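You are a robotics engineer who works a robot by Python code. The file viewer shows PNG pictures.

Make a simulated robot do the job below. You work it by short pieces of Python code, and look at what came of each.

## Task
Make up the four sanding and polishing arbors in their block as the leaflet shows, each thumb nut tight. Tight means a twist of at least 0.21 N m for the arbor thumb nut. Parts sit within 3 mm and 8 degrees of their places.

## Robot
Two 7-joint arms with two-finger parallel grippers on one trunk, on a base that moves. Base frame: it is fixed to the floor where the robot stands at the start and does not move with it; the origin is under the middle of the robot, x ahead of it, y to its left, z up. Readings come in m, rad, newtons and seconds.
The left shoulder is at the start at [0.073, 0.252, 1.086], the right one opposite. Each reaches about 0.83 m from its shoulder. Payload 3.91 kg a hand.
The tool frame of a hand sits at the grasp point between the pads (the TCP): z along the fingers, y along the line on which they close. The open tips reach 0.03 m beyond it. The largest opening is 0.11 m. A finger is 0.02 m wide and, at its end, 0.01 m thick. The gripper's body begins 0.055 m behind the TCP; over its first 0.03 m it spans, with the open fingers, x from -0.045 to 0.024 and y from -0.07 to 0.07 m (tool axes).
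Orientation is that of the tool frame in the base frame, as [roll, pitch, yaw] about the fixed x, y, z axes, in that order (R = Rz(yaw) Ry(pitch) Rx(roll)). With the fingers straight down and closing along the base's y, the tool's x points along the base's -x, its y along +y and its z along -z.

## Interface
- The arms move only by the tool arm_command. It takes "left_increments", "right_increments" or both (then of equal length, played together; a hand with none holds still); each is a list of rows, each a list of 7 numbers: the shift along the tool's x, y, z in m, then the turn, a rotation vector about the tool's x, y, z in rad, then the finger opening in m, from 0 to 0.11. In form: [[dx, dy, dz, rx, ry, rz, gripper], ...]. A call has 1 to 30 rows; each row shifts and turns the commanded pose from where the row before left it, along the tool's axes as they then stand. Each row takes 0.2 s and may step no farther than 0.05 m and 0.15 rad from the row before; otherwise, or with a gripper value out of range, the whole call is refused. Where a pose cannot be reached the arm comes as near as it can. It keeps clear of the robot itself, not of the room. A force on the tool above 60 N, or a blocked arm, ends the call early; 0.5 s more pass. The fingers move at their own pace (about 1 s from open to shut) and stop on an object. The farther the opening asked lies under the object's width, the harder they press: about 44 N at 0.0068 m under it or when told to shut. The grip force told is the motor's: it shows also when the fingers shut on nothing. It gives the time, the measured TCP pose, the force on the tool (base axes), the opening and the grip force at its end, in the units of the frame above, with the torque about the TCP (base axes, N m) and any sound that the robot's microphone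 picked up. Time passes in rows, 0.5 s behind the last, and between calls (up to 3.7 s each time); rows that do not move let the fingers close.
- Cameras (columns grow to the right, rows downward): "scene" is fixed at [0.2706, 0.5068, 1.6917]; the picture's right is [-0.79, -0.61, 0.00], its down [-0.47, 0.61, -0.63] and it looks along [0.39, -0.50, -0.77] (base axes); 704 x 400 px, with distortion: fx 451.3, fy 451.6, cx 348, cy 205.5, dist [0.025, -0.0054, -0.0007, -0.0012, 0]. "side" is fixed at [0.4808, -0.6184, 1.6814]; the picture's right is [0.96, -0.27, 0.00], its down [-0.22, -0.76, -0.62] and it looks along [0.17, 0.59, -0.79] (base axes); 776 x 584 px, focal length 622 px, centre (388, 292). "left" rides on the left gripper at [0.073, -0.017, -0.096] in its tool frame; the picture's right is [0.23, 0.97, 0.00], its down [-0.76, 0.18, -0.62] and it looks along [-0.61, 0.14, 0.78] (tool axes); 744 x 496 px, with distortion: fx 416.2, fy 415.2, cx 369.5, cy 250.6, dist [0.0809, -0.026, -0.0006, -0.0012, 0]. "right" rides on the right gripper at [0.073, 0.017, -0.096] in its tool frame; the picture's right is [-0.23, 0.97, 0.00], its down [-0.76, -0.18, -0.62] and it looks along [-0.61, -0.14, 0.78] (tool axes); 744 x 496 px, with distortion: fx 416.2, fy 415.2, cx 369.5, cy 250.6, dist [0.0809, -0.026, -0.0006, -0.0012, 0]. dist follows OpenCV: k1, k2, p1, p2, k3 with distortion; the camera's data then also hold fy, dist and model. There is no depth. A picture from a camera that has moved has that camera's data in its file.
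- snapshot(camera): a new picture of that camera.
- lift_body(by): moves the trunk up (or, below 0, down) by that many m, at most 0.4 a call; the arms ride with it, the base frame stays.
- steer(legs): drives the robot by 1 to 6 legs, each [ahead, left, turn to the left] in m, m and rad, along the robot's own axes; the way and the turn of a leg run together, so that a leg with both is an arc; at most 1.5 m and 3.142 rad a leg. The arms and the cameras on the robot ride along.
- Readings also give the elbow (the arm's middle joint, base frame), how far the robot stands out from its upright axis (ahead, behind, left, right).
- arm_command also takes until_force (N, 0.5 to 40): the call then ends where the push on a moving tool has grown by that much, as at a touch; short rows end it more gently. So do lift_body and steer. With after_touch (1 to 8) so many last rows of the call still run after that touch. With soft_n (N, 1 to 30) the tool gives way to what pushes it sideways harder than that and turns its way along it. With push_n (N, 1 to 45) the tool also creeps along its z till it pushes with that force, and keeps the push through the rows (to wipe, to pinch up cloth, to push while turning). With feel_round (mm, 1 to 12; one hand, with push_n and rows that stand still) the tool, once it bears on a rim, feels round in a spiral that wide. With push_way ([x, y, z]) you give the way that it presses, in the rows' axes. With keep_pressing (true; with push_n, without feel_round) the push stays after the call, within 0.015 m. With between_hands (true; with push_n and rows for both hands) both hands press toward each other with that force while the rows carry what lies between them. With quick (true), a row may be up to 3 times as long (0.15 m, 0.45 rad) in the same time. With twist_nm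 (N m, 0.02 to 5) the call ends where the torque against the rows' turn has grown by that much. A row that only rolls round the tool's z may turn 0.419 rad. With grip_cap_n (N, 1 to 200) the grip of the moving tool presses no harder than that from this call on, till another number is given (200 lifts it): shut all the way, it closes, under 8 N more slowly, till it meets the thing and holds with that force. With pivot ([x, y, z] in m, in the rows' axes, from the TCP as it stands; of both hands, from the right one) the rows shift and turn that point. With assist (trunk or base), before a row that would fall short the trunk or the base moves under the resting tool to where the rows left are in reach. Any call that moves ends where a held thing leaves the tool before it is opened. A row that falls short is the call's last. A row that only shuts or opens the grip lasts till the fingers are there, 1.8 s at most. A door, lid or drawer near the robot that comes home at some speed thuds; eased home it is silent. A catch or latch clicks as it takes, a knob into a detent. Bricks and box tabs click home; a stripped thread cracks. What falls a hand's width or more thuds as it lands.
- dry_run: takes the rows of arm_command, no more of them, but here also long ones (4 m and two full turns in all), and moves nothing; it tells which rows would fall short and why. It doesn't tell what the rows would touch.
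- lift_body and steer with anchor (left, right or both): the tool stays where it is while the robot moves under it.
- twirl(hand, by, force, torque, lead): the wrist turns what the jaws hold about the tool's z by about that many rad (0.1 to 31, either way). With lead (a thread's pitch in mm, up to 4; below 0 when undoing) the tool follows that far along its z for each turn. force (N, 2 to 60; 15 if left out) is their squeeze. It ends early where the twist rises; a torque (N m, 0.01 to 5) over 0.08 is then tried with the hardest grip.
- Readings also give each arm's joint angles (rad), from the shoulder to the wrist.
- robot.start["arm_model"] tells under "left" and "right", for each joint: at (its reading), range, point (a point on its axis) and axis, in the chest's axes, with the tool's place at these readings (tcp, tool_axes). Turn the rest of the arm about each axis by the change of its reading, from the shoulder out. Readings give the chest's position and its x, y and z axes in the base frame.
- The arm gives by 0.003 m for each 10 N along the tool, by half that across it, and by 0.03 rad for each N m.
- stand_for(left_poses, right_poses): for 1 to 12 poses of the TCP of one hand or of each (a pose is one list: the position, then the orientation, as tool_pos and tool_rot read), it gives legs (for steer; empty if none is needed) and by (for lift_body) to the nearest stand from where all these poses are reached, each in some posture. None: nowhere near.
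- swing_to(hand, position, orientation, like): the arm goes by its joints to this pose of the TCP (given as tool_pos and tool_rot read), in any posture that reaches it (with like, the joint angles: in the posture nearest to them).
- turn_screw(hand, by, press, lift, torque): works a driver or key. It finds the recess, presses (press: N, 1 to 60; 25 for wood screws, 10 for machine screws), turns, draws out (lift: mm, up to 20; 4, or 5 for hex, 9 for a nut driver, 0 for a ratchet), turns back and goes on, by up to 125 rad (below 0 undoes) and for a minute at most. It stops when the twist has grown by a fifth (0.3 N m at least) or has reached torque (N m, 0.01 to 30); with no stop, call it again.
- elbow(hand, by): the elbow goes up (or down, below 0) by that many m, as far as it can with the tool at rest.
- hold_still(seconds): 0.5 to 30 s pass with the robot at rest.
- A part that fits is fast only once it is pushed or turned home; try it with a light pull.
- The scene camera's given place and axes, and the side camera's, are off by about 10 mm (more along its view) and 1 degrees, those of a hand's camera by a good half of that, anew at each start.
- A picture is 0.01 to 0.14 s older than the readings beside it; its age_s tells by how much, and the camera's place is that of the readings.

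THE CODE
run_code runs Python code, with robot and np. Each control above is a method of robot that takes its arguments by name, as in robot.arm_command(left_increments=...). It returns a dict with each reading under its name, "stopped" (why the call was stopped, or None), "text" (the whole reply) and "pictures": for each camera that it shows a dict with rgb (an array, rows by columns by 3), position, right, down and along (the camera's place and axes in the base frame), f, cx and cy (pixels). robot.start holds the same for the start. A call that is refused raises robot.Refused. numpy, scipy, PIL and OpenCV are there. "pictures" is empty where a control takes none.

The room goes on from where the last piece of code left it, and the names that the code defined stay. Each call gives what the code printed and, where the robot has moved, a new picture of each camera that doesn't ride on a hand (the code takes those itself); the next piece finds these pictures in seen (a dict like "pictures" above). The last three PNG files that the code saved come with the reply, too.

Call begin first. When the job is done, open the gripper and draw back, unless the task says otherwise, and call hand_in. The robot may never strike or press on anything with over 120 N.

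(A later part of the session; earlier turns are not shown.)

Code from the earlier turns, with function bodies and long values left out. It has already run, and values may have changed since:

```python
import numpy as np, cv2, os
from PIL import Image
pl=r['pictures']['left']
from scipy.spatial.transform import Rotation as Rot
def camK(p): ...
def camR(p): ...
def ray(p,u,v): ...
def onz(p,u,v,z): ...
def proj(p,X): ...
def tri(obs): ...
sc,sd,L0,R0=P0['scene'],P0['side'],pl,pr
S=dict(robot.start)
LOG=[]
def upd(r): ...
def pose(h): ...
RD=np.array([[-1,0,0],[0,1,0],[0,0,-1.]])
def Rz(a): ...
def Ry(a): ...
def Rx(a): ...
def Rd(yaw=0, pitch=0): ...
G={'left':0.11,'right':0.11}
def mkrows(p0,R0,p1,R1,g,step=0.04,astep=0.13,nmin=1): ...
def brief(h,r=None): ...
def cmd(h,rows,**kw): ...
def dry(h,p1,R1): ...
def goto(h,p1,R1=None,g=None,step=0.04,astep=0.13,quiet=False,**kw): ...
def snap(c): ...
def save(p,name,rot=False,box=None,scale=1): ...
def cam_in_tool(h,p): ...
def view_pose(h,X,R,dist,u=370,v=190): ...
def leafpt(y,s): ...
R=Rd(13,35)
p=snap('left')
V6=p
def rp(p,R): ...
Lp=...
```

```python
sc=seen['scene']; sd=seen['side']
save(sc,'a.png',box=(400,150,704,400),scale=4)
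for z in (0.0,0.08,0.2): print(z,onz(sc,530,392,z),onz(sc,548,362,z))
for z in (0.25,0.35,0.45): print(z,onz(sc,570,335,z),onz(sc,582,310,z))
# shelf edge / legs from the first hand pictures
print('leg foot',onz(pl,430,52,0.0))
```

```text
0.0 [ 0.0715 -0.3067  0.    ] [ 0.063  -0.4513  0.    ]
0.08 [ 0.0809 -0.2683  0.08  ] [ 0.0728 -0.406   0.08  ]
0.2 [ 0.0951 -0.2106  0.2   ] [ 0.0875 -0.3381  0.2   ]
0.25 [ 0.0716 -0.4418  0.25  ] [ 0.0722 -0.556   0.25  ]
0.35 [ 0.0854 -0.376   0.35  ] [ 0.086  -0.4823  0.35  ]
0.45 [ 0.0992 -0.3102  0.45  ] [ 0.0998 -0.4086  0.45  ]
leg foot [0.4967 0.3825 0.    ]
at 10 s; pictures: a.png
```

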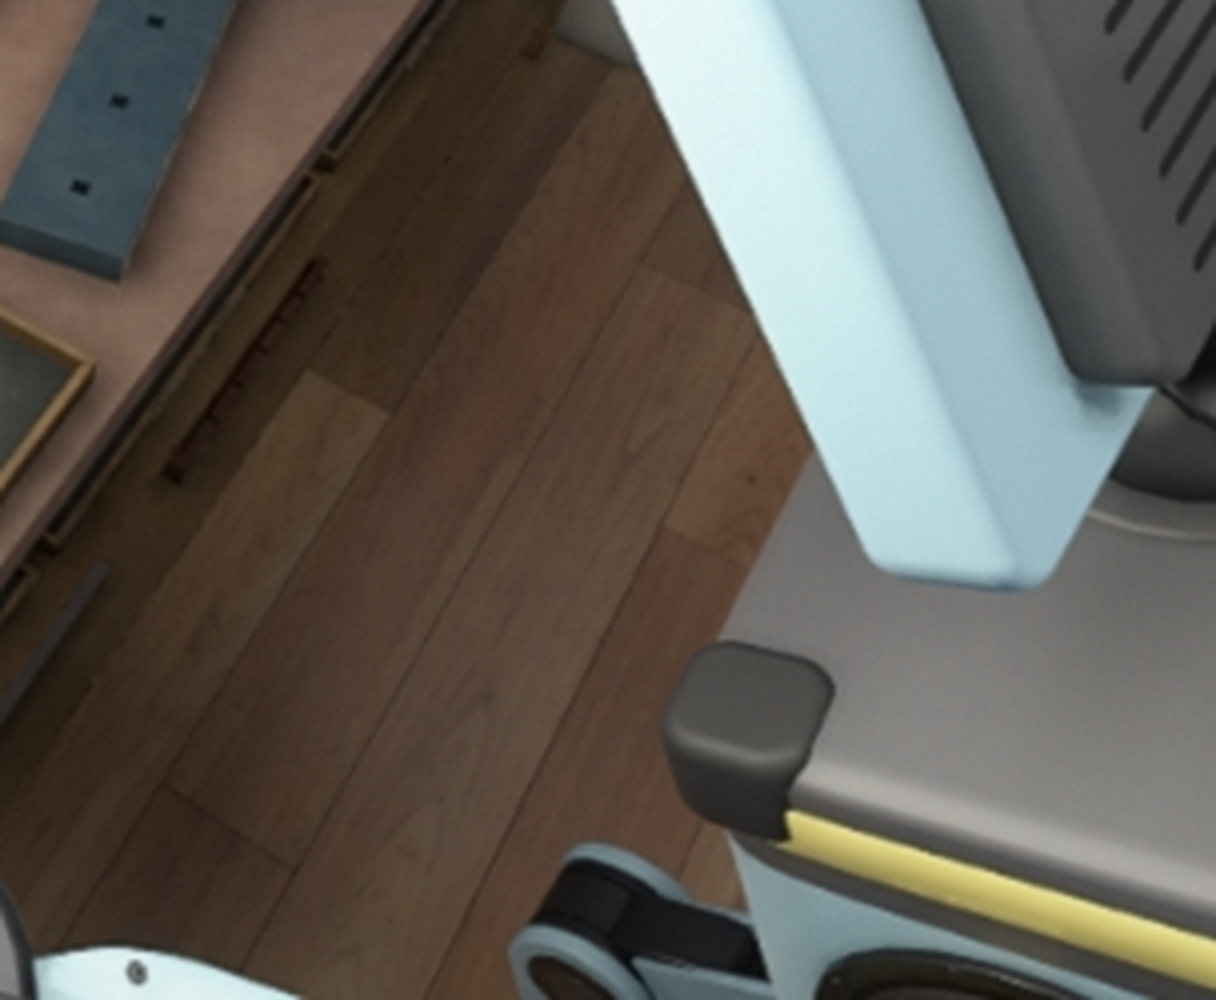

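```python
import pickle
VIEWS=[]
def look(h='left',keep=True):
    p=dict(snap(h)); p['tool']=pose(h); p['h']=h; p['w']=S[h+'_grip_width']
    if keep: VIEWS.append(p)
    return p
look()
plan=[([0.62,0.17,0.95],0,0),([0.66,0.15,0.96],30,-15),([0.66,0.12,0.97],70,0),([0.64,0.10,1.0],20,10),([0.62,0.25,0.97],-35,0),([0.66,0.27,0.98],-80,0),([0.69,0.25,0.96],-125,0),([0.68,0.18,0.98],-170,0)]
for t,yaw,pit in plan:
    d=dry('left',t,Rd(yaw,pit))
    if 'every row' not in d: print(t,yaw,d); continue
    goto('left',t,Rd(yaw,pit)); look()
print(len(VIEWS))
def sheet(ps,name,cols=3,scale=0.6):
    ims=[cv2.resize(np.ascontiguousarray((p['rgb'] if isinstance(p,dict) else p)),None,fx=scale,fy=scale,interpolation=cv2.INTER_AREA if scale<1 else cv2.INTER_CUBIC) for p in ps]
    while len(ims)%cols: ims.append(np.zeros_like(ims[0]))
    Image.fromarray(np.vstack([np.hstack(ims[i:i+cols]) for i in range(0,len(ims),cols)])).save(name)
sheet(VIEWS,'a.png',3,0.7)
```

```text
>> left joints allow a turn about the tool's z of: [3.665, -2.269]
left pos [0.6195 0.1689 0.9488] rot [-3.138  0.001 -3.141] F [0.1, -0.3, -0.8] T [0.01, -0.01, -0.04] w 0.1098 gf 0.1 stop None
  >> left joints allow a turn about the tool's z of: [3.84, -2.094]
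left pos [0.659  0.1532 0.9594] rot [ 3.14  -0.26  -2.619] F [0.4, -0.2, 0.1] T [0.01, -0.02, 0.0] w 0.1098 gf 0.0 stop None
  >> left joints allow a turn about the tool's z of: [4.887, -1.047]
left pos [0.6611 0.1172 0.9719] rot [ 3.141  0.004 -1.92 ] F [-0.3, -0.4, 0.9] T [0.0, 0.04, -0.01] w 0.1098 gf 0.1 stop None
  >> left joints allow a turn about the tool's z of: [4.189, -1.745]
left pos [0.6397 0.1005 0.9995] rot [-3.136  0.174 -2.796] F [1.3, 0.2, 0.3] T [0.0, 0.01, -0.01] w 0.1098 gf 0.1 stop None
  >> left joints allow a turn about the tool's z of: [2.967, -2.967]
left pos [0.6203 0.2503 0.9692] rot [3.138 0.002 2.532] F [-0.4, -0.2, -0.5] T [0.04, 0.01, 0.03] w 0.1098 gf 0.0 stop None
  >> left joints allow a turn about the tool's z of: [2.094, -3.84]
left pos [0.6608 0.2714 0.9801] rot [-3.133 -0.003  1.746] F [0.3, 1.2, -0.1] T [0.03, 0.01, 0.02] w 0.1098 gf 0.0 stop None
  >> left joints allow a turn about the tool's z of: [1.222, -4.712]
left pos [0.6896 0.2493 0.9608] rot [3.138 0.003 0.96 ] F [0.6, -0.3, -0.4] T [-0.02, -0.01, 0.0] w 0.1098 gf 0.1 stop None
  >> left joints allow a turn about the tool's z of: [0.524, -5.411]
left pos [0.68   0.1795 0.9799] rot [ 3.141 -0.008  0.177] F [-0.1, 0.9, -0.5] T [-0.01, 0.0, 0.01] w 0.1098 gf 0.0 stop None
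9
at 24 s; pictures: scene, side, a.png
```

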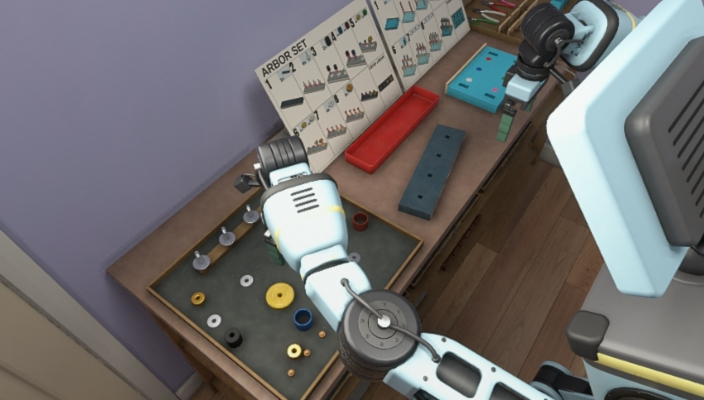

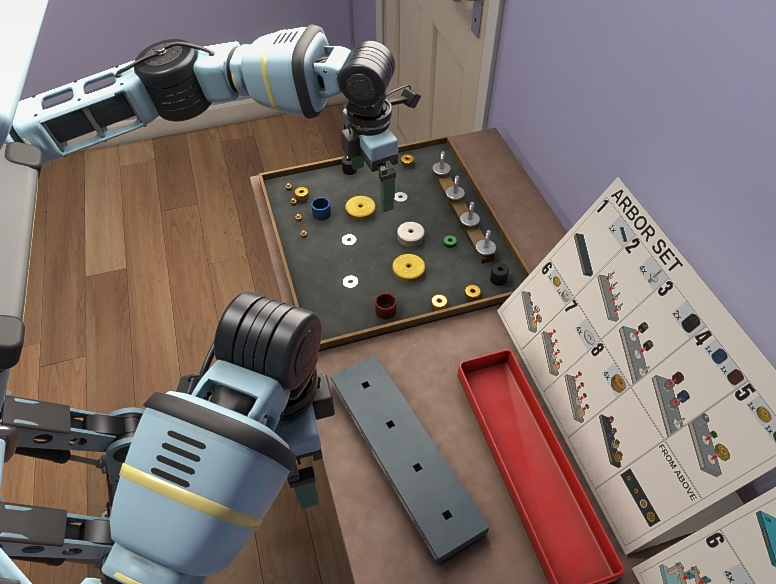

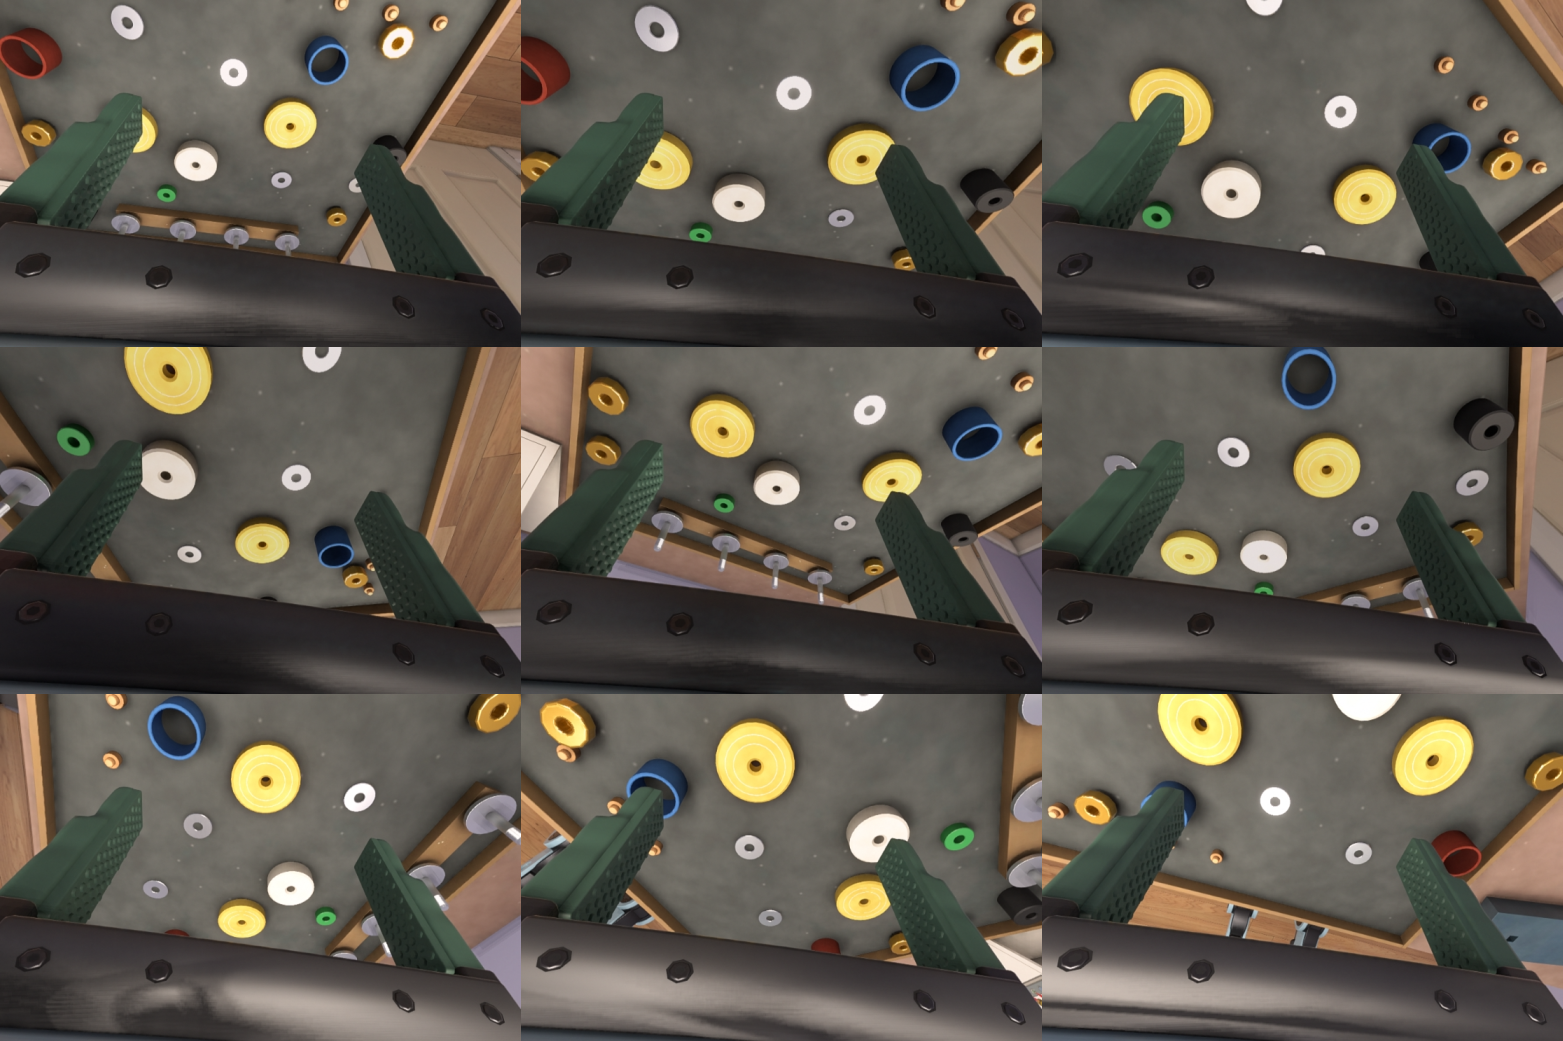

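```python
print(dry('left',[0.50,0.16,1.0],Rd(-170,0)))
goto('left',[0.50,0.16,1.0],Rd(-170,0)); pb=look(keep=False); save(pb,'a.png',scale=1.6)
goto('left',[0.62,0.18,1.02],Rd(-85,0))
goto('left',[0.62,0.18,1.02],Rd(0,0))
```

```text
every row is in reach
  >> left joints allow a turn about the tool's z of: [1.222, -4.887]
left pos [0.4972 0.1618 0.9996] rot [ 3.141 -0.003  0.178] F [0.7, -0.1, 0.3] T [0.02, 0.0, 0.0] w 0.1098 gf 0.1 stop None
  >> left joints allow a turn about the tool's z of: [2.269, -3.84]
left pos [0.6237 0.178  1.0198] rot [-3.134 -0.002  1.653] F [0.3, 0.2, -0.2] T [0.01, -0.03, -0.05] w 0.1098 gf 0.0 stop None
  >> left joints allow a turn about the tool's z of: [3.665, -2.269]
left pos [0.6182 0.1796 1.0215] rot [ 3.139  0.002 -3.135] F [0.2, 0.0, 1.0] T [0.02, 0.04, 0.01] w 0.1098 gf 0.0 stop None
at 31 s; pictures: scene, side, a.png
```

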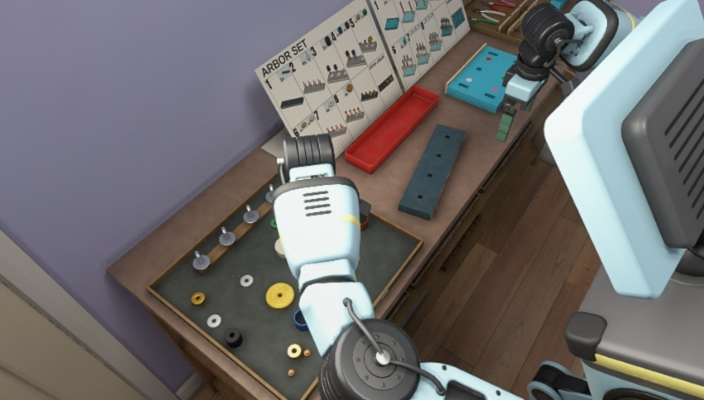

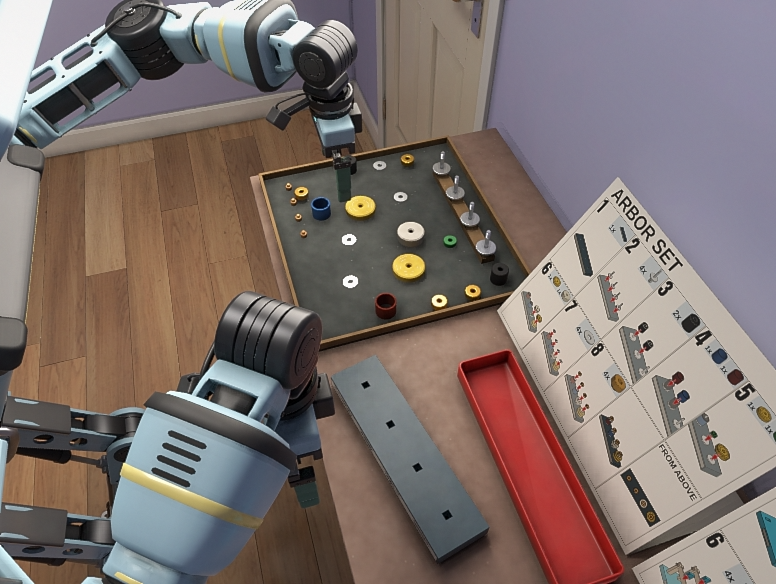

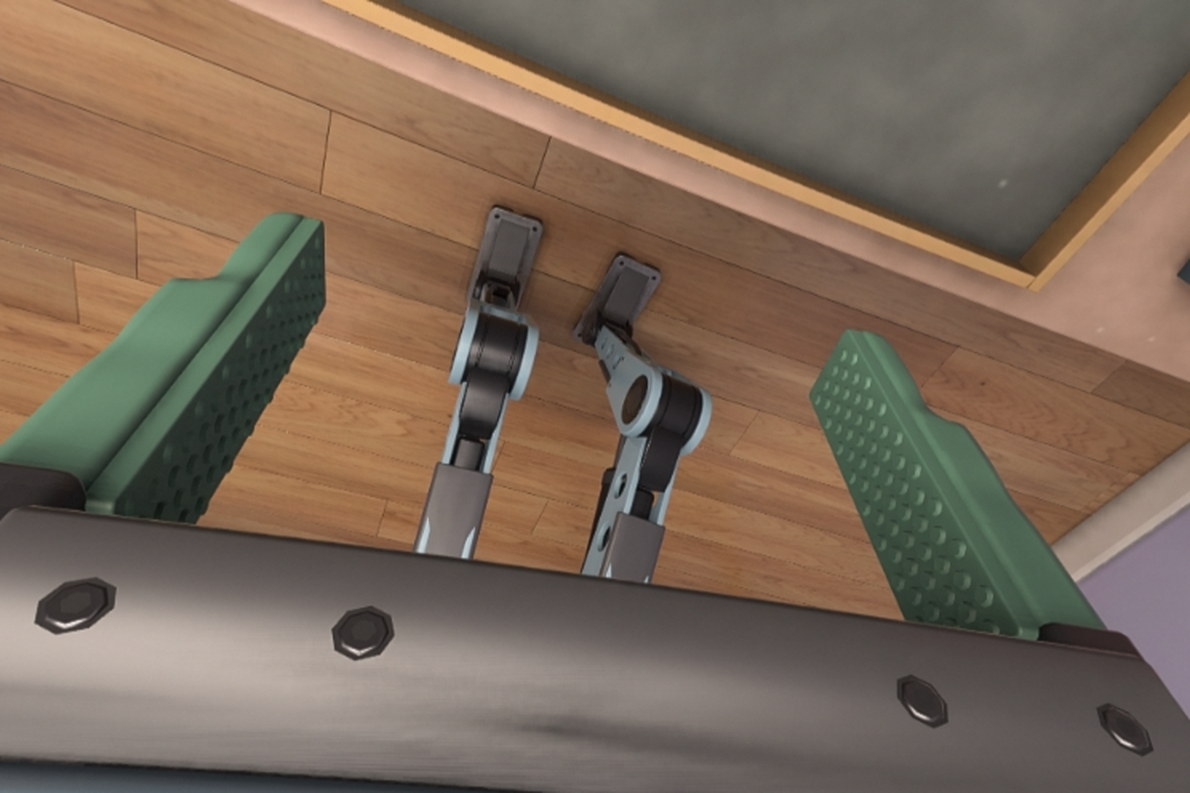

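```python
print('toe',onz(pb,515/1.6,210/1.6,0.0),onz(pb,640/1.6,258/1.6,0.0),'knee',onz(pb,495/1.6,330/1.6,0.42))
from scipy.optimize import least_squares
from scipy import ndimage as ndi
# nominal camera-in-tool (mean over the readings)
cs=[];Rs=[]
for p in VIEWS+[pb]:
    t,R=p['tool']; cs.append(R.T@(p['position']-t)); Rs.append(R.T@camR(p).T)
print(np.mean(cs,0),np.std(cs,0)); Rm=Rot.from_matrix(Rs).mean(); print(Rm.as_matrix().T, np.std((Rm.inv()*Rot.from_matrix(Rs)).as_rotvec(),0))
# blob detection of washers (bright, unsaturated rings)
def blobs(p):
    im=p['rgb'].astype(float); mn=im.min(2); mx=im.max(2)
    m=(mn>135)&(mx-mn<40)
    lab,n=ndi.label(m); out=[]
    for i,sl in enumerate(ndi.find_objects(lab)):
        a=lab[sl]==i+1; f=ndi.binary_fill_holes(a)
        if a.sum()>150 and f.sum()>a.sum()+8:
            h=f&~a; y,x=ndi.center_of_mass(h); y2,x2=ndi.center_of_mass(f)
            out.append((x+sl[1].start,y+sl[0].start,f.sum(),h.sum()))
    return out
for i,p in enumerate(VIEWS):
    for b in blobs(p): print(i,np.round(b,1),onz(p,b[0],b[1],0.83))
```

```text
toe [0.1009 0.1279 0.    ] [ 0.1055 -0.1058  0.    ] knee [0.13   0.1248 0.42  ]
[ 0.0727 -0.0171 -0.0957] [0.0007 0.0015 0.0006]
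[[ 0.2268  0.974   0.0004]
 [-0.7611  0.1775 -0.6239]
 [-0.6077  0.1411  0.7815]] [0.0013 0.0013 0.001 ]
0 [ 181.5   32.4 1722.   195. ] [0.612  0.0834 0.83  ]
0 [ 567.7   61.8 1212.   314. ] [0.5725 0.3287 0.83  ]
0 [ 333.2  105.6 1280.    56. ] [0.6341 0.1831 0.83  ]
0 [ 279.3  235.4 2287.    69. ] [0.7572 0.1566 0.83  ]
0 [401.5 257.2 519.   61. ] [0.757  0.2684 0.83  ]
0 [167. 317. 479.  10.] [0.8867 0.0567 0.83  ]
0 [248.5 328.5 383.   15. ] [0.8875 0.1372 0.83  ]
0 [328.8 338.2 352.   40. ] [0.8847 0.2223 0.83  ]
1 [ 193.7   42.3 3013.   374. ] [0.6129 0.0827 0.83  ]
1 [ 389.5  133.4 1980.   184. ] [0.6337 0.1821 0.83  ]
1 [ 310.8  291.1 3136.    98. ] [0.7609 0.1574 0.83  ]
1 [457.  311.7 679.   89. ] [0.7569 0.2667 0.83  ]
2 [ 426.1  159.5 1713.   177. ] [0.6345 0.1828 0.83  ]
2 [ 270.1  276.2 4821.   153. ] [0.7542 0.1612 0.83  ]
3 [ 235.7  183.4 4436.   193. ] [0.7541 0.1667 0.83  ]
3 [ 422.8  186.9 1209.   128. ] [0.6354 0.1832 0.83  ]
3 [270.3 296.2 646.   74. ] [0.7597 0.2686 0.83  ]
4 [ 497.6   91.6 1581.    99. ] [0.6336 0.1829 0.83  ]
4 [  22.  164. 6374.   39.] [ 0.8734 -0.0643  0.83  ]
4 [ 364.7  202.1 2552.    82. ] [0.7573 0.1634 0.83  ]
4 [461.9 251.6 483.   55. ] [0.7574 0.266  0.83  ]
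4 [377.3 306.6 186.   14. ] [0.875  0.2531 0.83  ]
5 [ 273.1  150.6 1479.   171. ] [0.6326 0.1839 0.83  ]
5 [ 614.2  194.2 1191.   149. ] [0.741  0.3713 0.83  ]
5 [461.5 256.2 783.   99. ] [0.7556 0.2693 0.83  ]
5 [ 316.2  300.  2468.    66. ] [0.757  0.1508 0.83  ]
6 [ 513.1  147.9 1426.   153. ] [0.7557 0.2697 0.83  ]
6 [ 282.4  188.7 1117.   131. ] [0.6318 0.1845 0.83  ]
6 [622.6 258.4 665.    9. ] [0.881  0.2274 0.83  ]
6 [ 414.9  278.2 2640.    71. ] [0.7502 0.1478 0.83  ]
6 [221.9 278.8 692.   76. ] [0.6108 0.0862 0.83  ]
6 [ 584.9  479.1 9844.    40. ] [ 1.097  -0.0684  0.83  ]
7 [ 510.5  207.9 3913.   144. ] [0.7455 0.149  0.83  ]
7 [ 325.7  219.1 1098.   127. ] [0.632  0.1859 0.83  ]
7 [355.6 319.9 588.   69. ] [0.6117 0.0883 0.83  ]
7 [ 115.7  416.8 9683.    23. ] [0.3433 0.0507 0.83  ]
7 [ 499.5  467.3 1261.    62. ] [ 0.6682 -0.2046  0.83  ]
8 [ 331.5  156.  1477.    22. ] [0.6308 0.1841 0.83  ]
8 [451.8 227.8 918.   99. ] [0.6124 0.0854 0.83  ]
at 31 s; pictures: none, as the robot has not moved
```

```python
_r=np.array([0.2268,0.9739,0.0]);_r/=np.linalg.norm(_r);_a=np.array([-0.6072,0.1413,0.7819]);_a-=_r*(_a@_r);_a/=np.linalg.norm(_a)
NOM_R=np.array([_r,np.cross(_a,_r),_a]).T   # columns: cam axes in tool
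NOM_c=np.array([0.0727,-0.0169,-0.0957])
def toolpose(p):
    Rc=camR(p).T; R=Rc@NOM_R.T; return np.array(p['position'])-R@NOM_c, R
CAL=np.zeros(6)
def corr(p,cal=None):
    cal=CAL if cal is None else cal
    t,R=toolpose(p); q={k:v for k,v in p.items()}
    Rc=R@Rot.from_rotvec(cal[3:]).as_matrix()@NOM_R
    q['position']=t+R@(NOM_c+cal[:3]); q['right'],q['down'],q['along']=Rc.T
    q['T']=(t,R); return q
def fproj(p,X):
    Xc=(np.atleast_2d(X)-p['position'])@np.array([p['right'],p['down'],p['along']]).T
    x=Xc[:,0]/Xc[:,2];y=Xc[:,1]/Xc[:,2]; k1,k2,p1,p2,k3=p.get('dist',np.zeros(5)); r2=x*x+y*y
    f=1+k1*r2+k2*r2*r2
    xd=x*f+2*p1*x*y+p2*(r2+2*x*x); yd=y*f+p1*(r2+2*y*y)+2*p2*x*y
    return np.c_[p['f']*xd+p['cx'],p.get('fy',p['f'])*yd+p['cy']]
def circ(C,r,th,R=np.eye(3)):
    return np.array(C)+(np.c_[np.cos(th),np.sin(th),0*th]*r)@R.T
def sample(p,uv):
    im=p.get('_f')
    if im is None: im=p['_f']=cv2.GaussianBlur(p['rgb'].astype(np.float32),(0,0),0.6)
    return cv2.remap(im,uv[...,0].astype(np.float32),uv[...,1].astype(np.float32),cv2.INTER_CUBIC,borderMode=cv2.BORDER_REPLICATE)
def edges(p,uv,n,k=4,pol=0,thr=8):
    s=np.arange(-k-0.5,k+0.51,0.25)
    pts=uv[:,None,:]+n[:,None,:]*s[None,:,None]
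    v=sample(p,pts); g=(v[:,4:]-v[:,:-4]); sg=s[2:-2]
    mag=np.linalg.norm(g,axis=2)/np.sqrt(3) if pol==0 else pol*g.mean(2)
    i=mag.argmax(1); ok=(i>0)&(i<len(sg)-1); ii=np.clip(i,1,len(sg)-2); a=np.arange(len(i))
    y0,y1,y2=mag[a,ii-1],mag[a,ii],mag[a,ii+1]; d=0.5*(y0-y2)/np.minimum(y0-2*y1+y2,-1e-6)
    off=sg[ii]+np.clip(d,-1,1)*0.25
    ok&=(y1>thr)&(uv[:,0]>3)&(uv[:,0]<740)&(uv[:,1]>3)&(uv[:,1]<492)
    return uv+n*off[:,None],ok
def circ_edges(p,C,r,th,k=4,pol=0,thr=8,R=np.eye(3)):
    uv=fproj(p,circ(C,r,th,R)); t=fproj(p,circ(C,r,th+1e-3,R))-uv; n=np.c_[t[:,1],-t[:,0]]; n/=np.linalg.norm(n,axis=1)[:,None]
    n*=np.sign(((fproj(p,circ(C,r*1.02,th,R))-uv)*n).sum(1))[:,None]
    e,ok=edges(p,uv,n,k,pol,thr); return th[ok],e[ok],n[ok]
TH=np.linspace(0,2*np.pi,60,endpoint=False)
W0={'w1':[0.612,0.084],'w2':[0.633,0.1835],'w3':[0.757,0.268],'w4':[0.741,0.3713]}
obs=[]
for i,p in enumerate(VIEWS):
    q=corr(p)
    for b in blobs(p):
        X=onz(p,b[0],b[1],0.83)
        for j,(nm,w) in enumerate(W0.items()):
            if np.linalg.norm(X[:2]-w)<0.008:
                C=X.copy(); r=0.012
                for k in (4,2):
                    th,e,n=circ_edges(q,C,r,TH,k,-1)
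                    s=least_squares(lambda x:((fproj(q,circ([x[0],x[1],0.83],x[2],th))-e)*n).sum(1),[C[0],C[1],r],loss='soft_l1',f_scale=0.3,x_scale=1e-3)
                    C=np.array([s.x[0],s.x[1],0.83]); r=s.x[2]
                print(i,nm,s.x,len(th),np.round(np.std(s.fun),2)); obs.append((i,j,fproj(q,C)[0]))
def res(x):
    Q=[corr(p,x[:6]) for p in VIEWS]
    return np.concatenate([fproj(Q[i],[x[7+2*j],x[8+2*j],x[6]])[0]-uv for i,j,uv in obs])
x0=np.r_[np.zeros(6),0.83,np.array(list(W0.values())).ravel()]
s=least_squares(res,x0,x_scale=1e-3); print(s.x,np.std(s.fun)); J=s.jac; print(np.sqrt(np.diag(np.linalg.inv(J.T@J)))*np.std(s.fun))
print(np.round(s.fun.reshape(-1,2),2).T)
```

```text
0 w1 [0.612  0.0833 0.0135] 60 0.19
0 w2 [0.6328 0.1831 0.0135] 60 0.14
0 w3 [0.757  0.2684 0.0134] 60 0.18
1 w1 [0.613  0.0826 0.0134] 60 0.36
1 w2 [0.6337 0.1821 0.0134] 60 0.18
1 w3 [0.7568 0.2665 0.0134] 60 0.18
2 w2 [0.6345 0.1829 0.0134] 60 0.14
3 w2 [0.6354 0.1831 0.0134] 60 0.15
3 w3 [0.7598 0.2684 0.0134] 60 0.15
4 w2 [0.6332 0.1823 0.0134] 60 0.17
4 w3 [0.7572 0.2661 0.0134] 60 0.23
5 w2 [0.6326 0.184  0.0134] 60 0.18
5 w4 [0.7409 0.3712 0.0133] 60 0.25
5 w3 [0.7556 0.2693 0.0133] 60 0.17
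6 w3 [0.7556 0.2697 0.0133] 60 0.14
6 w2 [0.6317 0.1844 0.0135] 60 0.25
6 w1 [0.6108 0.086  0.0136] 60 0.27
7 w2 [0.6321 0.1857 0.0134] 60 0.21
7 w1 [0.6118 0.0883 0.0135] 60 0.26
8 w2 [0.6327 0.1839 0.0136] 60 0.16
8 w1 [0.6124 0.0854 0.0134] 60 0.24
[ 0.004   0.0003  0.0014 -0.0006 -0.0085 -0.005   0.8254  0.6122  0.0825  0.6327  0.1838  0.7588  0.2712  0.7425  0.3753] 0.6288663479574491
[0.0008 0.0008 0.0012 0.0024 0.0024 0.0031 0.0013 0.0004 0.0004 0.0002 0.0002 0.0004 0.0004 0.0008 0.0007]
[[-0.69 -0.35 -0.25  0.77  0.69  0.75 -0.88  0.93  1.09 -1.22  0.05 -1.01 -0.   -0.46  1.    0.16  0.56  0.3   0.71 -1.47 -0.49]
 [-0.19 -0.29 -0.38 -0.18 -0.38 -0.11  0.61 -0.24 -1.08  0.71  0.52 -0.49  0.    0.49  0.33 -0.19  0.04  0.3   0.86 -0.36  0.17]]
at 31 s; pictures: none, as the robot has not moved
```

```python
CAL=s.x[:6].copy()
def fit_flat(q,C,r,pol=-1,ks=(5,2,1.5),th0=TH,free_r=True,thr=8):
    C=np.array(C,float)
    for k in ks:
        th,e,n=circ_edges(q,C,r,th0,k,pol,thr)
        s=least_squares(lambda x:((fproj(q,circ([x[0],x[1],C[2]],x[2] if free_r else r,th))-e)*n).sum(1),[C[0],C[1],r],loss='soft_l1',f_scale=0.3,x_scale=1e-3)
        C[:2]=s.x[:2]; r=s.x[2] if free_r else r
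    return C,r,np.std(s.fun),len(th)
def test():
    p=look(keep=False); q=corr(p); C,r,e,n=fit_flat(q,[0.6327,0.1838,0.8254],0.0135)
    print(np.round(q['T'][0],5),np.round(Rot.from_matrix(RD.T@q['T'][1]).as_rotvec(),4),'read',p['tool'][0],'uv',np.round(fproj(q,C)[0],2),np.round(C*1000,2),round(r*1000,2),p['age_s'],S['robot x, y, heading'])
test()
goto('left',[0.63,0.18,0.93],Rd(0,0),quiet=True); test(); test()
for i in range(3):
    upd(robot.hold_still(seconds=0.6)); test()
goto('left',[0.61,0.21,0.93],Rd(0,0),quiet=True); test(); test()
for i in range(3):
    upd(robot.hold_still(seconds=0.6)); test()
```

```text
[0.6188 0.1798 1.0207] [-0.0019 -0.0007 -0.0068] read [0.6182 0.1796 1.0215] uv [367.66  86.77] [632.72 183.56 825.4 ] 13.67 0.046 [0.0025, 0.0015, -0.001]
  >> left joints allow a turn about the tool's z of: [3.665, -2.269]
[0.6301 0.18   0.9277] [0.0047 0.0035 0.0054] read [0.6308 0.1809 0.9289] uv [375.41 124.93] [631.01 184.19 825.4 ] 13.61 0.034 [0.0025, 0.0015, -0.001]
[0.6301 0.18   0.9277] [0.0047 0.0035 0.0054] read [0.6308 0.1809 0.9289] uv [375.41 124.95] [631.02 184.19 825.4 ] 13.6 0.034 [0.0025, 0.0015, -0.001]
[0.63   0.1802 0.9279] [0.005  0.0034 0.0053] read [0.6306 0.181  0.929 ] uv [374.93 126.07] [631.52 184.28 825.4 ] 13.63 0.037 [0.0025, 0.0015, -0.001]
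[0.6301 0.1803 0.928 ] [0.005  0.0032 0.0052] read [0.6307 0.1811 0.9291] uv [374.8  125.79] [631.57 184.29 825.4 ] 13.65 0.04 [0.0025, 0.0015, -0.001]
[0.63   0.1804 0.928 ] [0.005  0.0033 0.0051] read [0.6307 0.1811 0.9291] uv [374.76 125.89] [631.5  184.29 825.4 ] 13.64 0.042 [0.0025, 0.0015, -0.001]
  >> left joints allow a turn about the tool's z of: [3.665, -2.269]
[0.6113 0.2086 0.9299] [ 0.0057 -0.0011  0.0066] read [0.6095 0.2096 0.929 ] uv [309.81 151.02] [634.65 183.32 825.4 ] 13.77 0.045 [0.0024, 0.0016, -0.001]
[0.6113 0.2086 0.9299] [ 0.0057 -0.0011  0.0066] read [0.6095 0.2096 0.929 ] uv [309.81 150.99] [634.64 183.32 825.4 ] 13.77 0.045 [0.0024, 0.0016, -0.001]
[0.6115 0.2086 0.9291] [0.0041 0.003  0.0052] read [0.6096 0.2094 0.9288] uv [311.33 151.95] [634.32 184.44 825.4 ] 13.8 0.048 [0.0025, 0.0015, -0.001]
[0.6114 0.2089 0.9292] [0.0042 0.0027 0.0052] read [0.6095 0.2097 0.9289] uv [310.53 151.82] [634.38 184.32 825.4 ] 13.74 0.017 [0.0025, 0.0015, -0.001]
[0.6114 0.2089 0.9293] [0.0042 0.0025 0.005 ] read [0.6095 0.2097 0.929 ] uv [310.48 151.73] [634.36 184.31 825.4 ] 13.73 0.02 [0.0025, 0.0015, -0.001]
at 37 s; pictures: scene, side
```

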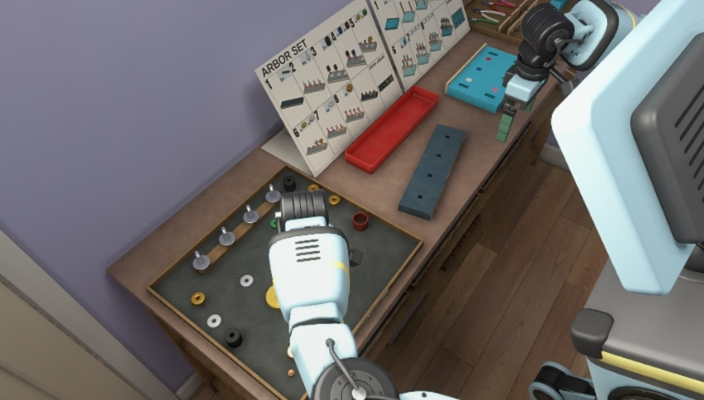

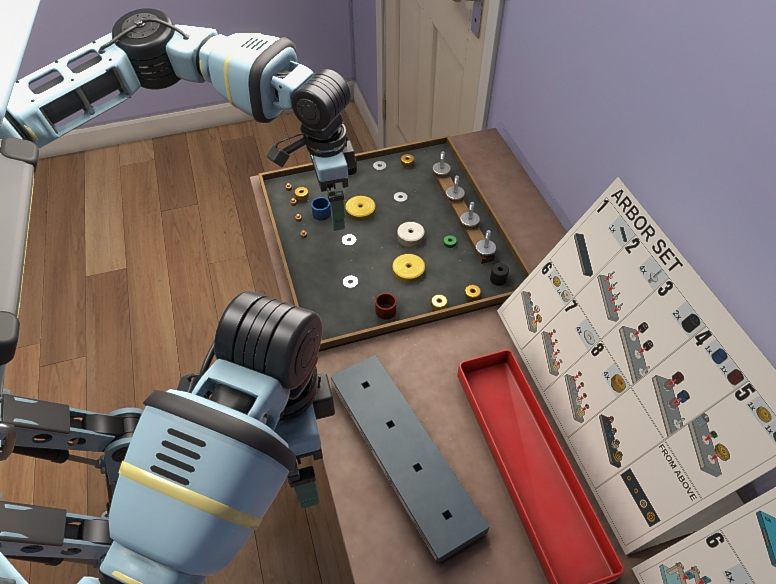

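```python
def cmd(h,rows,**kw):
    r=upd(robot.arm_command(**{h+'_increments':rows},**kw)); G[h]=rows[-1][6]
    LOG.append(r['text']); show(r); return r
def show(r):
    extra=[l for l in r['text'].split('\n') if not l.startswith(('time_s','left_','right_','trunk travel','robot x','stands out','chest ','left joints allow','right joints allow'))]
    if extra: print('  >>',' | '.join(extra))
goto('left',[0.58,0.22,1.03],Rd(0,0))
goto('left',[0.40,0.30,1.05],Rd(20,0))
goto('right',[0.38,-0.28,1.05],Rd(0,0))
r=upd(robot.steer(legs=[[0.17,-0.08,0.0],[0,0,-0.42]])); print(r['text'])
```

```text
left pos [0.5805 0.2191 1.0316] rot [ 3.14   0.006 -3.137] F [0.0, 0.2, -0.5] T [0.01, 0.02, -0.01] w 0.1098 gf 0.1 stop None
left pos [0.3988 0.2994 1.0497] rot [ 3.139  0.001 -2.798] F [-0.1, 0.0, -0.1] T [-0.02, 0.01, -0.04] w 0.1098 gf 0.1 stop None
right pos [ 0.3804 -0.2787  1.048 ] rot [3.136 0.001 3.136] F [0.4, 0.2, 0.0] T [0.01, -0.01, 0.01] w 0.1101 gf 0.1 stop None
time_s: 43.1
left_tool_pos: [0.6607, 0.0319, 1.0498]
left_tool_rot: [3.137, -0.005, 3.068]
left_wrist_force: [-0.1, 0.0, 0.0]
left_torque: [-0.02, 0.0, -0.01]
left_grip_width: 0.1098
left_finger_force: 0.0
left_joint angles: [2.63, 1.131, -1.681, 2.128, 1.958, -1.766, 1.367]
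left_elbow: [0.5946, 0.3272, 1.1696]
right_tool_pos: [0.4071, -0.4902, 1.0499]
right_tool_rot: [3.138, -0.001, 2.717]
right_wrist_force: [0.4, -0.1, -0.4]
right_torque: [0.0, -0.02, 0.05]
right_grip_width: 0.1101
right_finger_force: 0.0
right_joint angles: [2.466, 1.115, -1.463, 2.201, -1.175, 1.813, -1.993]
right_elbow: [0.1675, -0.6669, 1.152]
trunk travel left (down, up): [-0.352, 0.162]
robot x, y, heading: [0.1741, -0.08, -0.418]
stands out: [0.451, 0.306, 0.609, 0.605]
chest position: [0.2238, -0.1016, 1.0972]
chest axes: [[0.7863, -0.3505, -0.5088], [0.407, 0.9134, -0.0002], [0.4648, -0.2069, 0.8609]]
at 43 s; pictures: scene, side
```

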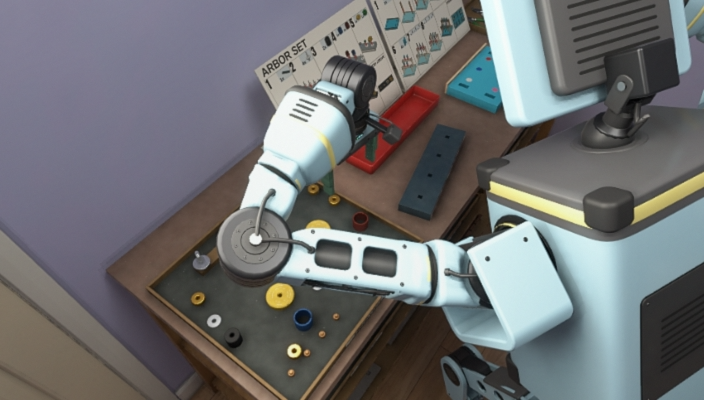

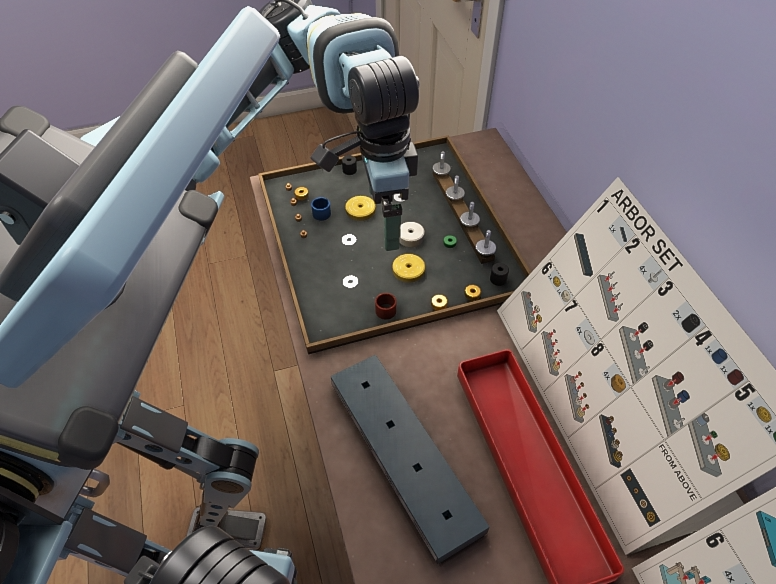

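```python
def dry(h,*wps):
    p0,R0=pose(h); rows=[]
    if not isinstance(wps[0],tuple): wps=[(wps[0],wps[1])]
    for p1,R1 in wps:
        rows+=mkrows(p0,R0,p1,R1,G[h],0.08,0.3); p0,R0=np.array(p1,float),R1
    return robot.dry_run(**{h+'_increments':rows[:30]})['text']
for nm,(x,y,yaw) in dict(arbL=(0.855,0.29,0),arbR=(0.855,0.06,0),drumB=(0.868,0.01,0),drumA=(0.68,0.37,60),nut1=(0.567,0.31,0),blue=(0.595,0.26,0),w1=(0.612,0.083,0),red=(0.65,0,0),nut3=(0.74,-0.02,80),h1=(0.575,-0.14,14),h4=(0.63,-0.36,14)).items():
    print(nm,dry('left',([x,y,1.0],Rd(yaw)),([x,y,0.855],Rd(yaw))))
```

```text
arbL every row is in reach
arbR every row is in reach
drumB every row is in reach
drumA every row is in reach
nut1 every row is in reach
blue every row is in reach
w1 every row is in reach
red every row is in reach
nut3 every row is in reach
h1 every row is in reach
h4 every row is in reach
at 43 s; pictures: scene, side
```

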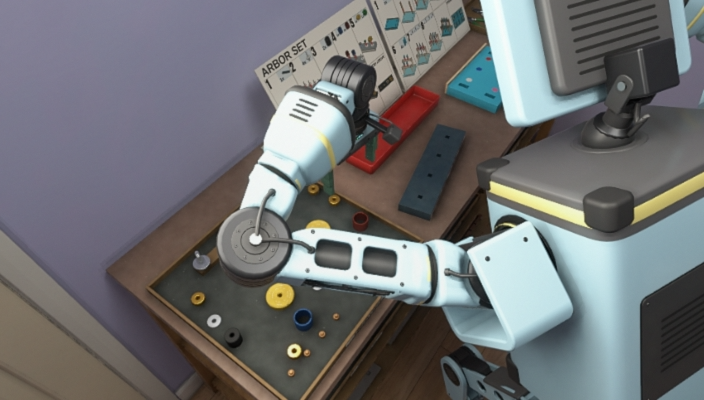

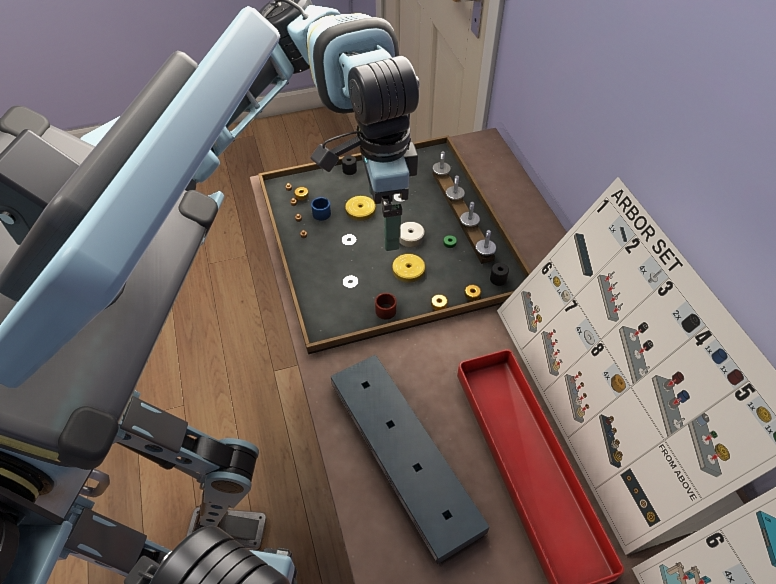

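```python
import time
t0=time.time()
CMD={}
def resync(h):
    CMD[h]=pose(h)
def apply_rows(p,R,rows):
    p=p.copy();R=R.copy()
    for r in rows:
        p=p+R@np.array(r[:3]); R=R@Rot.from_rotvec(r[3:6]).as_matrix()
    return p,R
def cmd(h,rows,**kw):
    r=upd(robot.arm_command(**{h+'_increments':rows},**kw)); G[h]=rows[-1][6]
    LOG.append(r['text']); show(r)
    CMD[h]=apply_rows(*CMD[h],rows)
    if r['stopped'] or 'out of reach' in r['text'] or any(k in kw for k in('push_n','soft_n')): resync(h)
    return r
def goto(h,p1,R1=None,g=None,step=0.04,astep=0.13,quiet=False,rest=0,**kw):
    p0,R0=CMD[h]
    if R1 is None: R1=R0
    if g is None: g=G[h]
    rows=mkrows(p0,R0,p1,R1,g,step,astep)+[[0,0,0,0,0,0,g]]*rest
    for i in range(0,len(rows),30):
        r=cmd(h,rows[i:i+30],**kw)
        if r['stopped']: break
    if not quiet: brief(h)
    return r
def look(h='left',keep=True):
    p=dict(snap(h)); p['tool']=pose(h); p['h']=h; p['w']=S[h+'_grip_width']; p['cmd']=CMD[h]
    if keep: VIEWS.append(p)
    return p
resync('left');resync('right')
n0=len(VIEWS)
plan=[([0.66,0.14,0.97],0,0),([0.64,0.15,0.93],0,-20),([0.66,0.20,0.94],-30,-25),([0.67,0.17,0.93],-60,0),([0.68,0.19,0.95],-90,-20),([0.68,0.2,0.93],-120,0),([0.66,0.16,0.94],-90,10),([0.68,0.25,0.93],-30,0),([0.72,0.28,0.93],0,-10),([0.72,0.27,0.94],40,0),([0.70,0.25,0.93],80,-10),([0.68,0.2,0.94],110,0),([0.64,0.13,0.93],90,0),([0.63,0.12,0.93],60,-20),([0.62,0.12,0.92],30,0),([0.62,0.14,0.95],0,10)]
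for t,yaw,pit in plan:
    d=dry('left',t,Rd(yaw,pit))
    if 'every row' not in d: print(t,yaw,d); continue
    goto('left',t,Rd(yaw,pit),quiet=True,rest=3); p=look()
    tc,Rc=p['cmd']; t1,R1=p['tool']; t2,R2=toolpose(p)
    print(np.round((t1-tc)*1000,1),np.round((t2-tc)*1000,1),np.round(Rot.from_matrix(R1@Rc.T).as_rotvec()*1000,1),np.round(Rot.from_matrix(R2@Rc.T).as_rotvec()*1000,1))
print(time.time()-t0)
sheet(VIEWS[n0:],'a.png',4,0.5)
```

```text
[-1.5 -0.9 -0.2] [ 0.2 -2.3  0.1] [-1.6  2.  -2.6] [-2.2  0.3 -0.9]
[ 0.9 -0.3 -0.8] [-0.2 -1.7  0.1] [-0.6 -1.1 -0.4] [ 0.4 -0.9 -1.9]
[-1.  -0.2 -0.7] [ 1.5 -1.4 -0.5] [ 1.   2.5 -4.8] [ 1.   2.4 -3.1]
[-0.3 -0.1 -0.8] [-0.5 -1.2 -1.3] [-3.4 -0.1  2.6] [-4.8 -0.9  2. ]
[-0.9 -0.6 -0.4] [ 0.1 -0.6 -0.5] [-0.1 -5.3  1.3] [ 2.  -5.1  3.5]
[ 0.1 -0.7  0.8] [-0.7 -1.2 -0.2] [ 0.8 -4.6 -2.2] [ 0.9 -5.8 -0.8]
[-0.7 -0.3  0.8] [-0.5 -2.4  0.4] [ 2.5 -0.6 -3.7] [ 4.  -0.5 -1.9]
[-0.8 -0.7 -0.4] [ 0.5 -0.7 -2.1] [-0.4  2.5 -2. ] [ 3.   0.9 -1.7]
[ 0.5 -1.2  0.2] [ 0.6 -1.4  0.9] [-0.6 -3.5 -1.5] [ 0.4 -1.8 -3.3]
[0.8 0.5 0.2] [ 0.5 -1.6  0.3] [-1.3 -2.4 -4.5] [-0.1 -1.2 -4.5]
[-0.3 -1.2  0.1] [ 1.5 -1.3  0.1] [ 4.6 -0.2 -3.8] [ 5.5 -2.5 -2.1]
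[ 0.3 -0.3  0.4] [ 0.8 -2.3  1.2] [ 0.  -5.9 -1.3] [ 0.6 -6.2 -0.4]
[ 0.4 -1.  -0.4] [ 0.  -0.2 -0.3] [ 0.   0.6 -6.2] [ 1.2 -0.9 -4.4]
[ 0.6 -0.6 -0.5] [ 0.2  0.2 -1.3] [-0.8 -3.5 -3.4] [-1.5 -1.9 -3.1]
[-0.9 -0.8 -0.4] [ 0.  -1.8  0.1] [-1.   0.6 -4. ] [ 1.4  2.  -2.2]
[0.62, 0.14, 0.95] 0 left hand would fall short: row 2 (row 2: joint 4 at its end (1 is at the shoulder); short by 0.005 m and 0.07 rad; the last pose is in reach with the trunk moved by -0.05 m; with assist the robot looks for a place from which the rows are in reach)
25.958060264587402
at 69 s; pictures: scene, side, a.png
```

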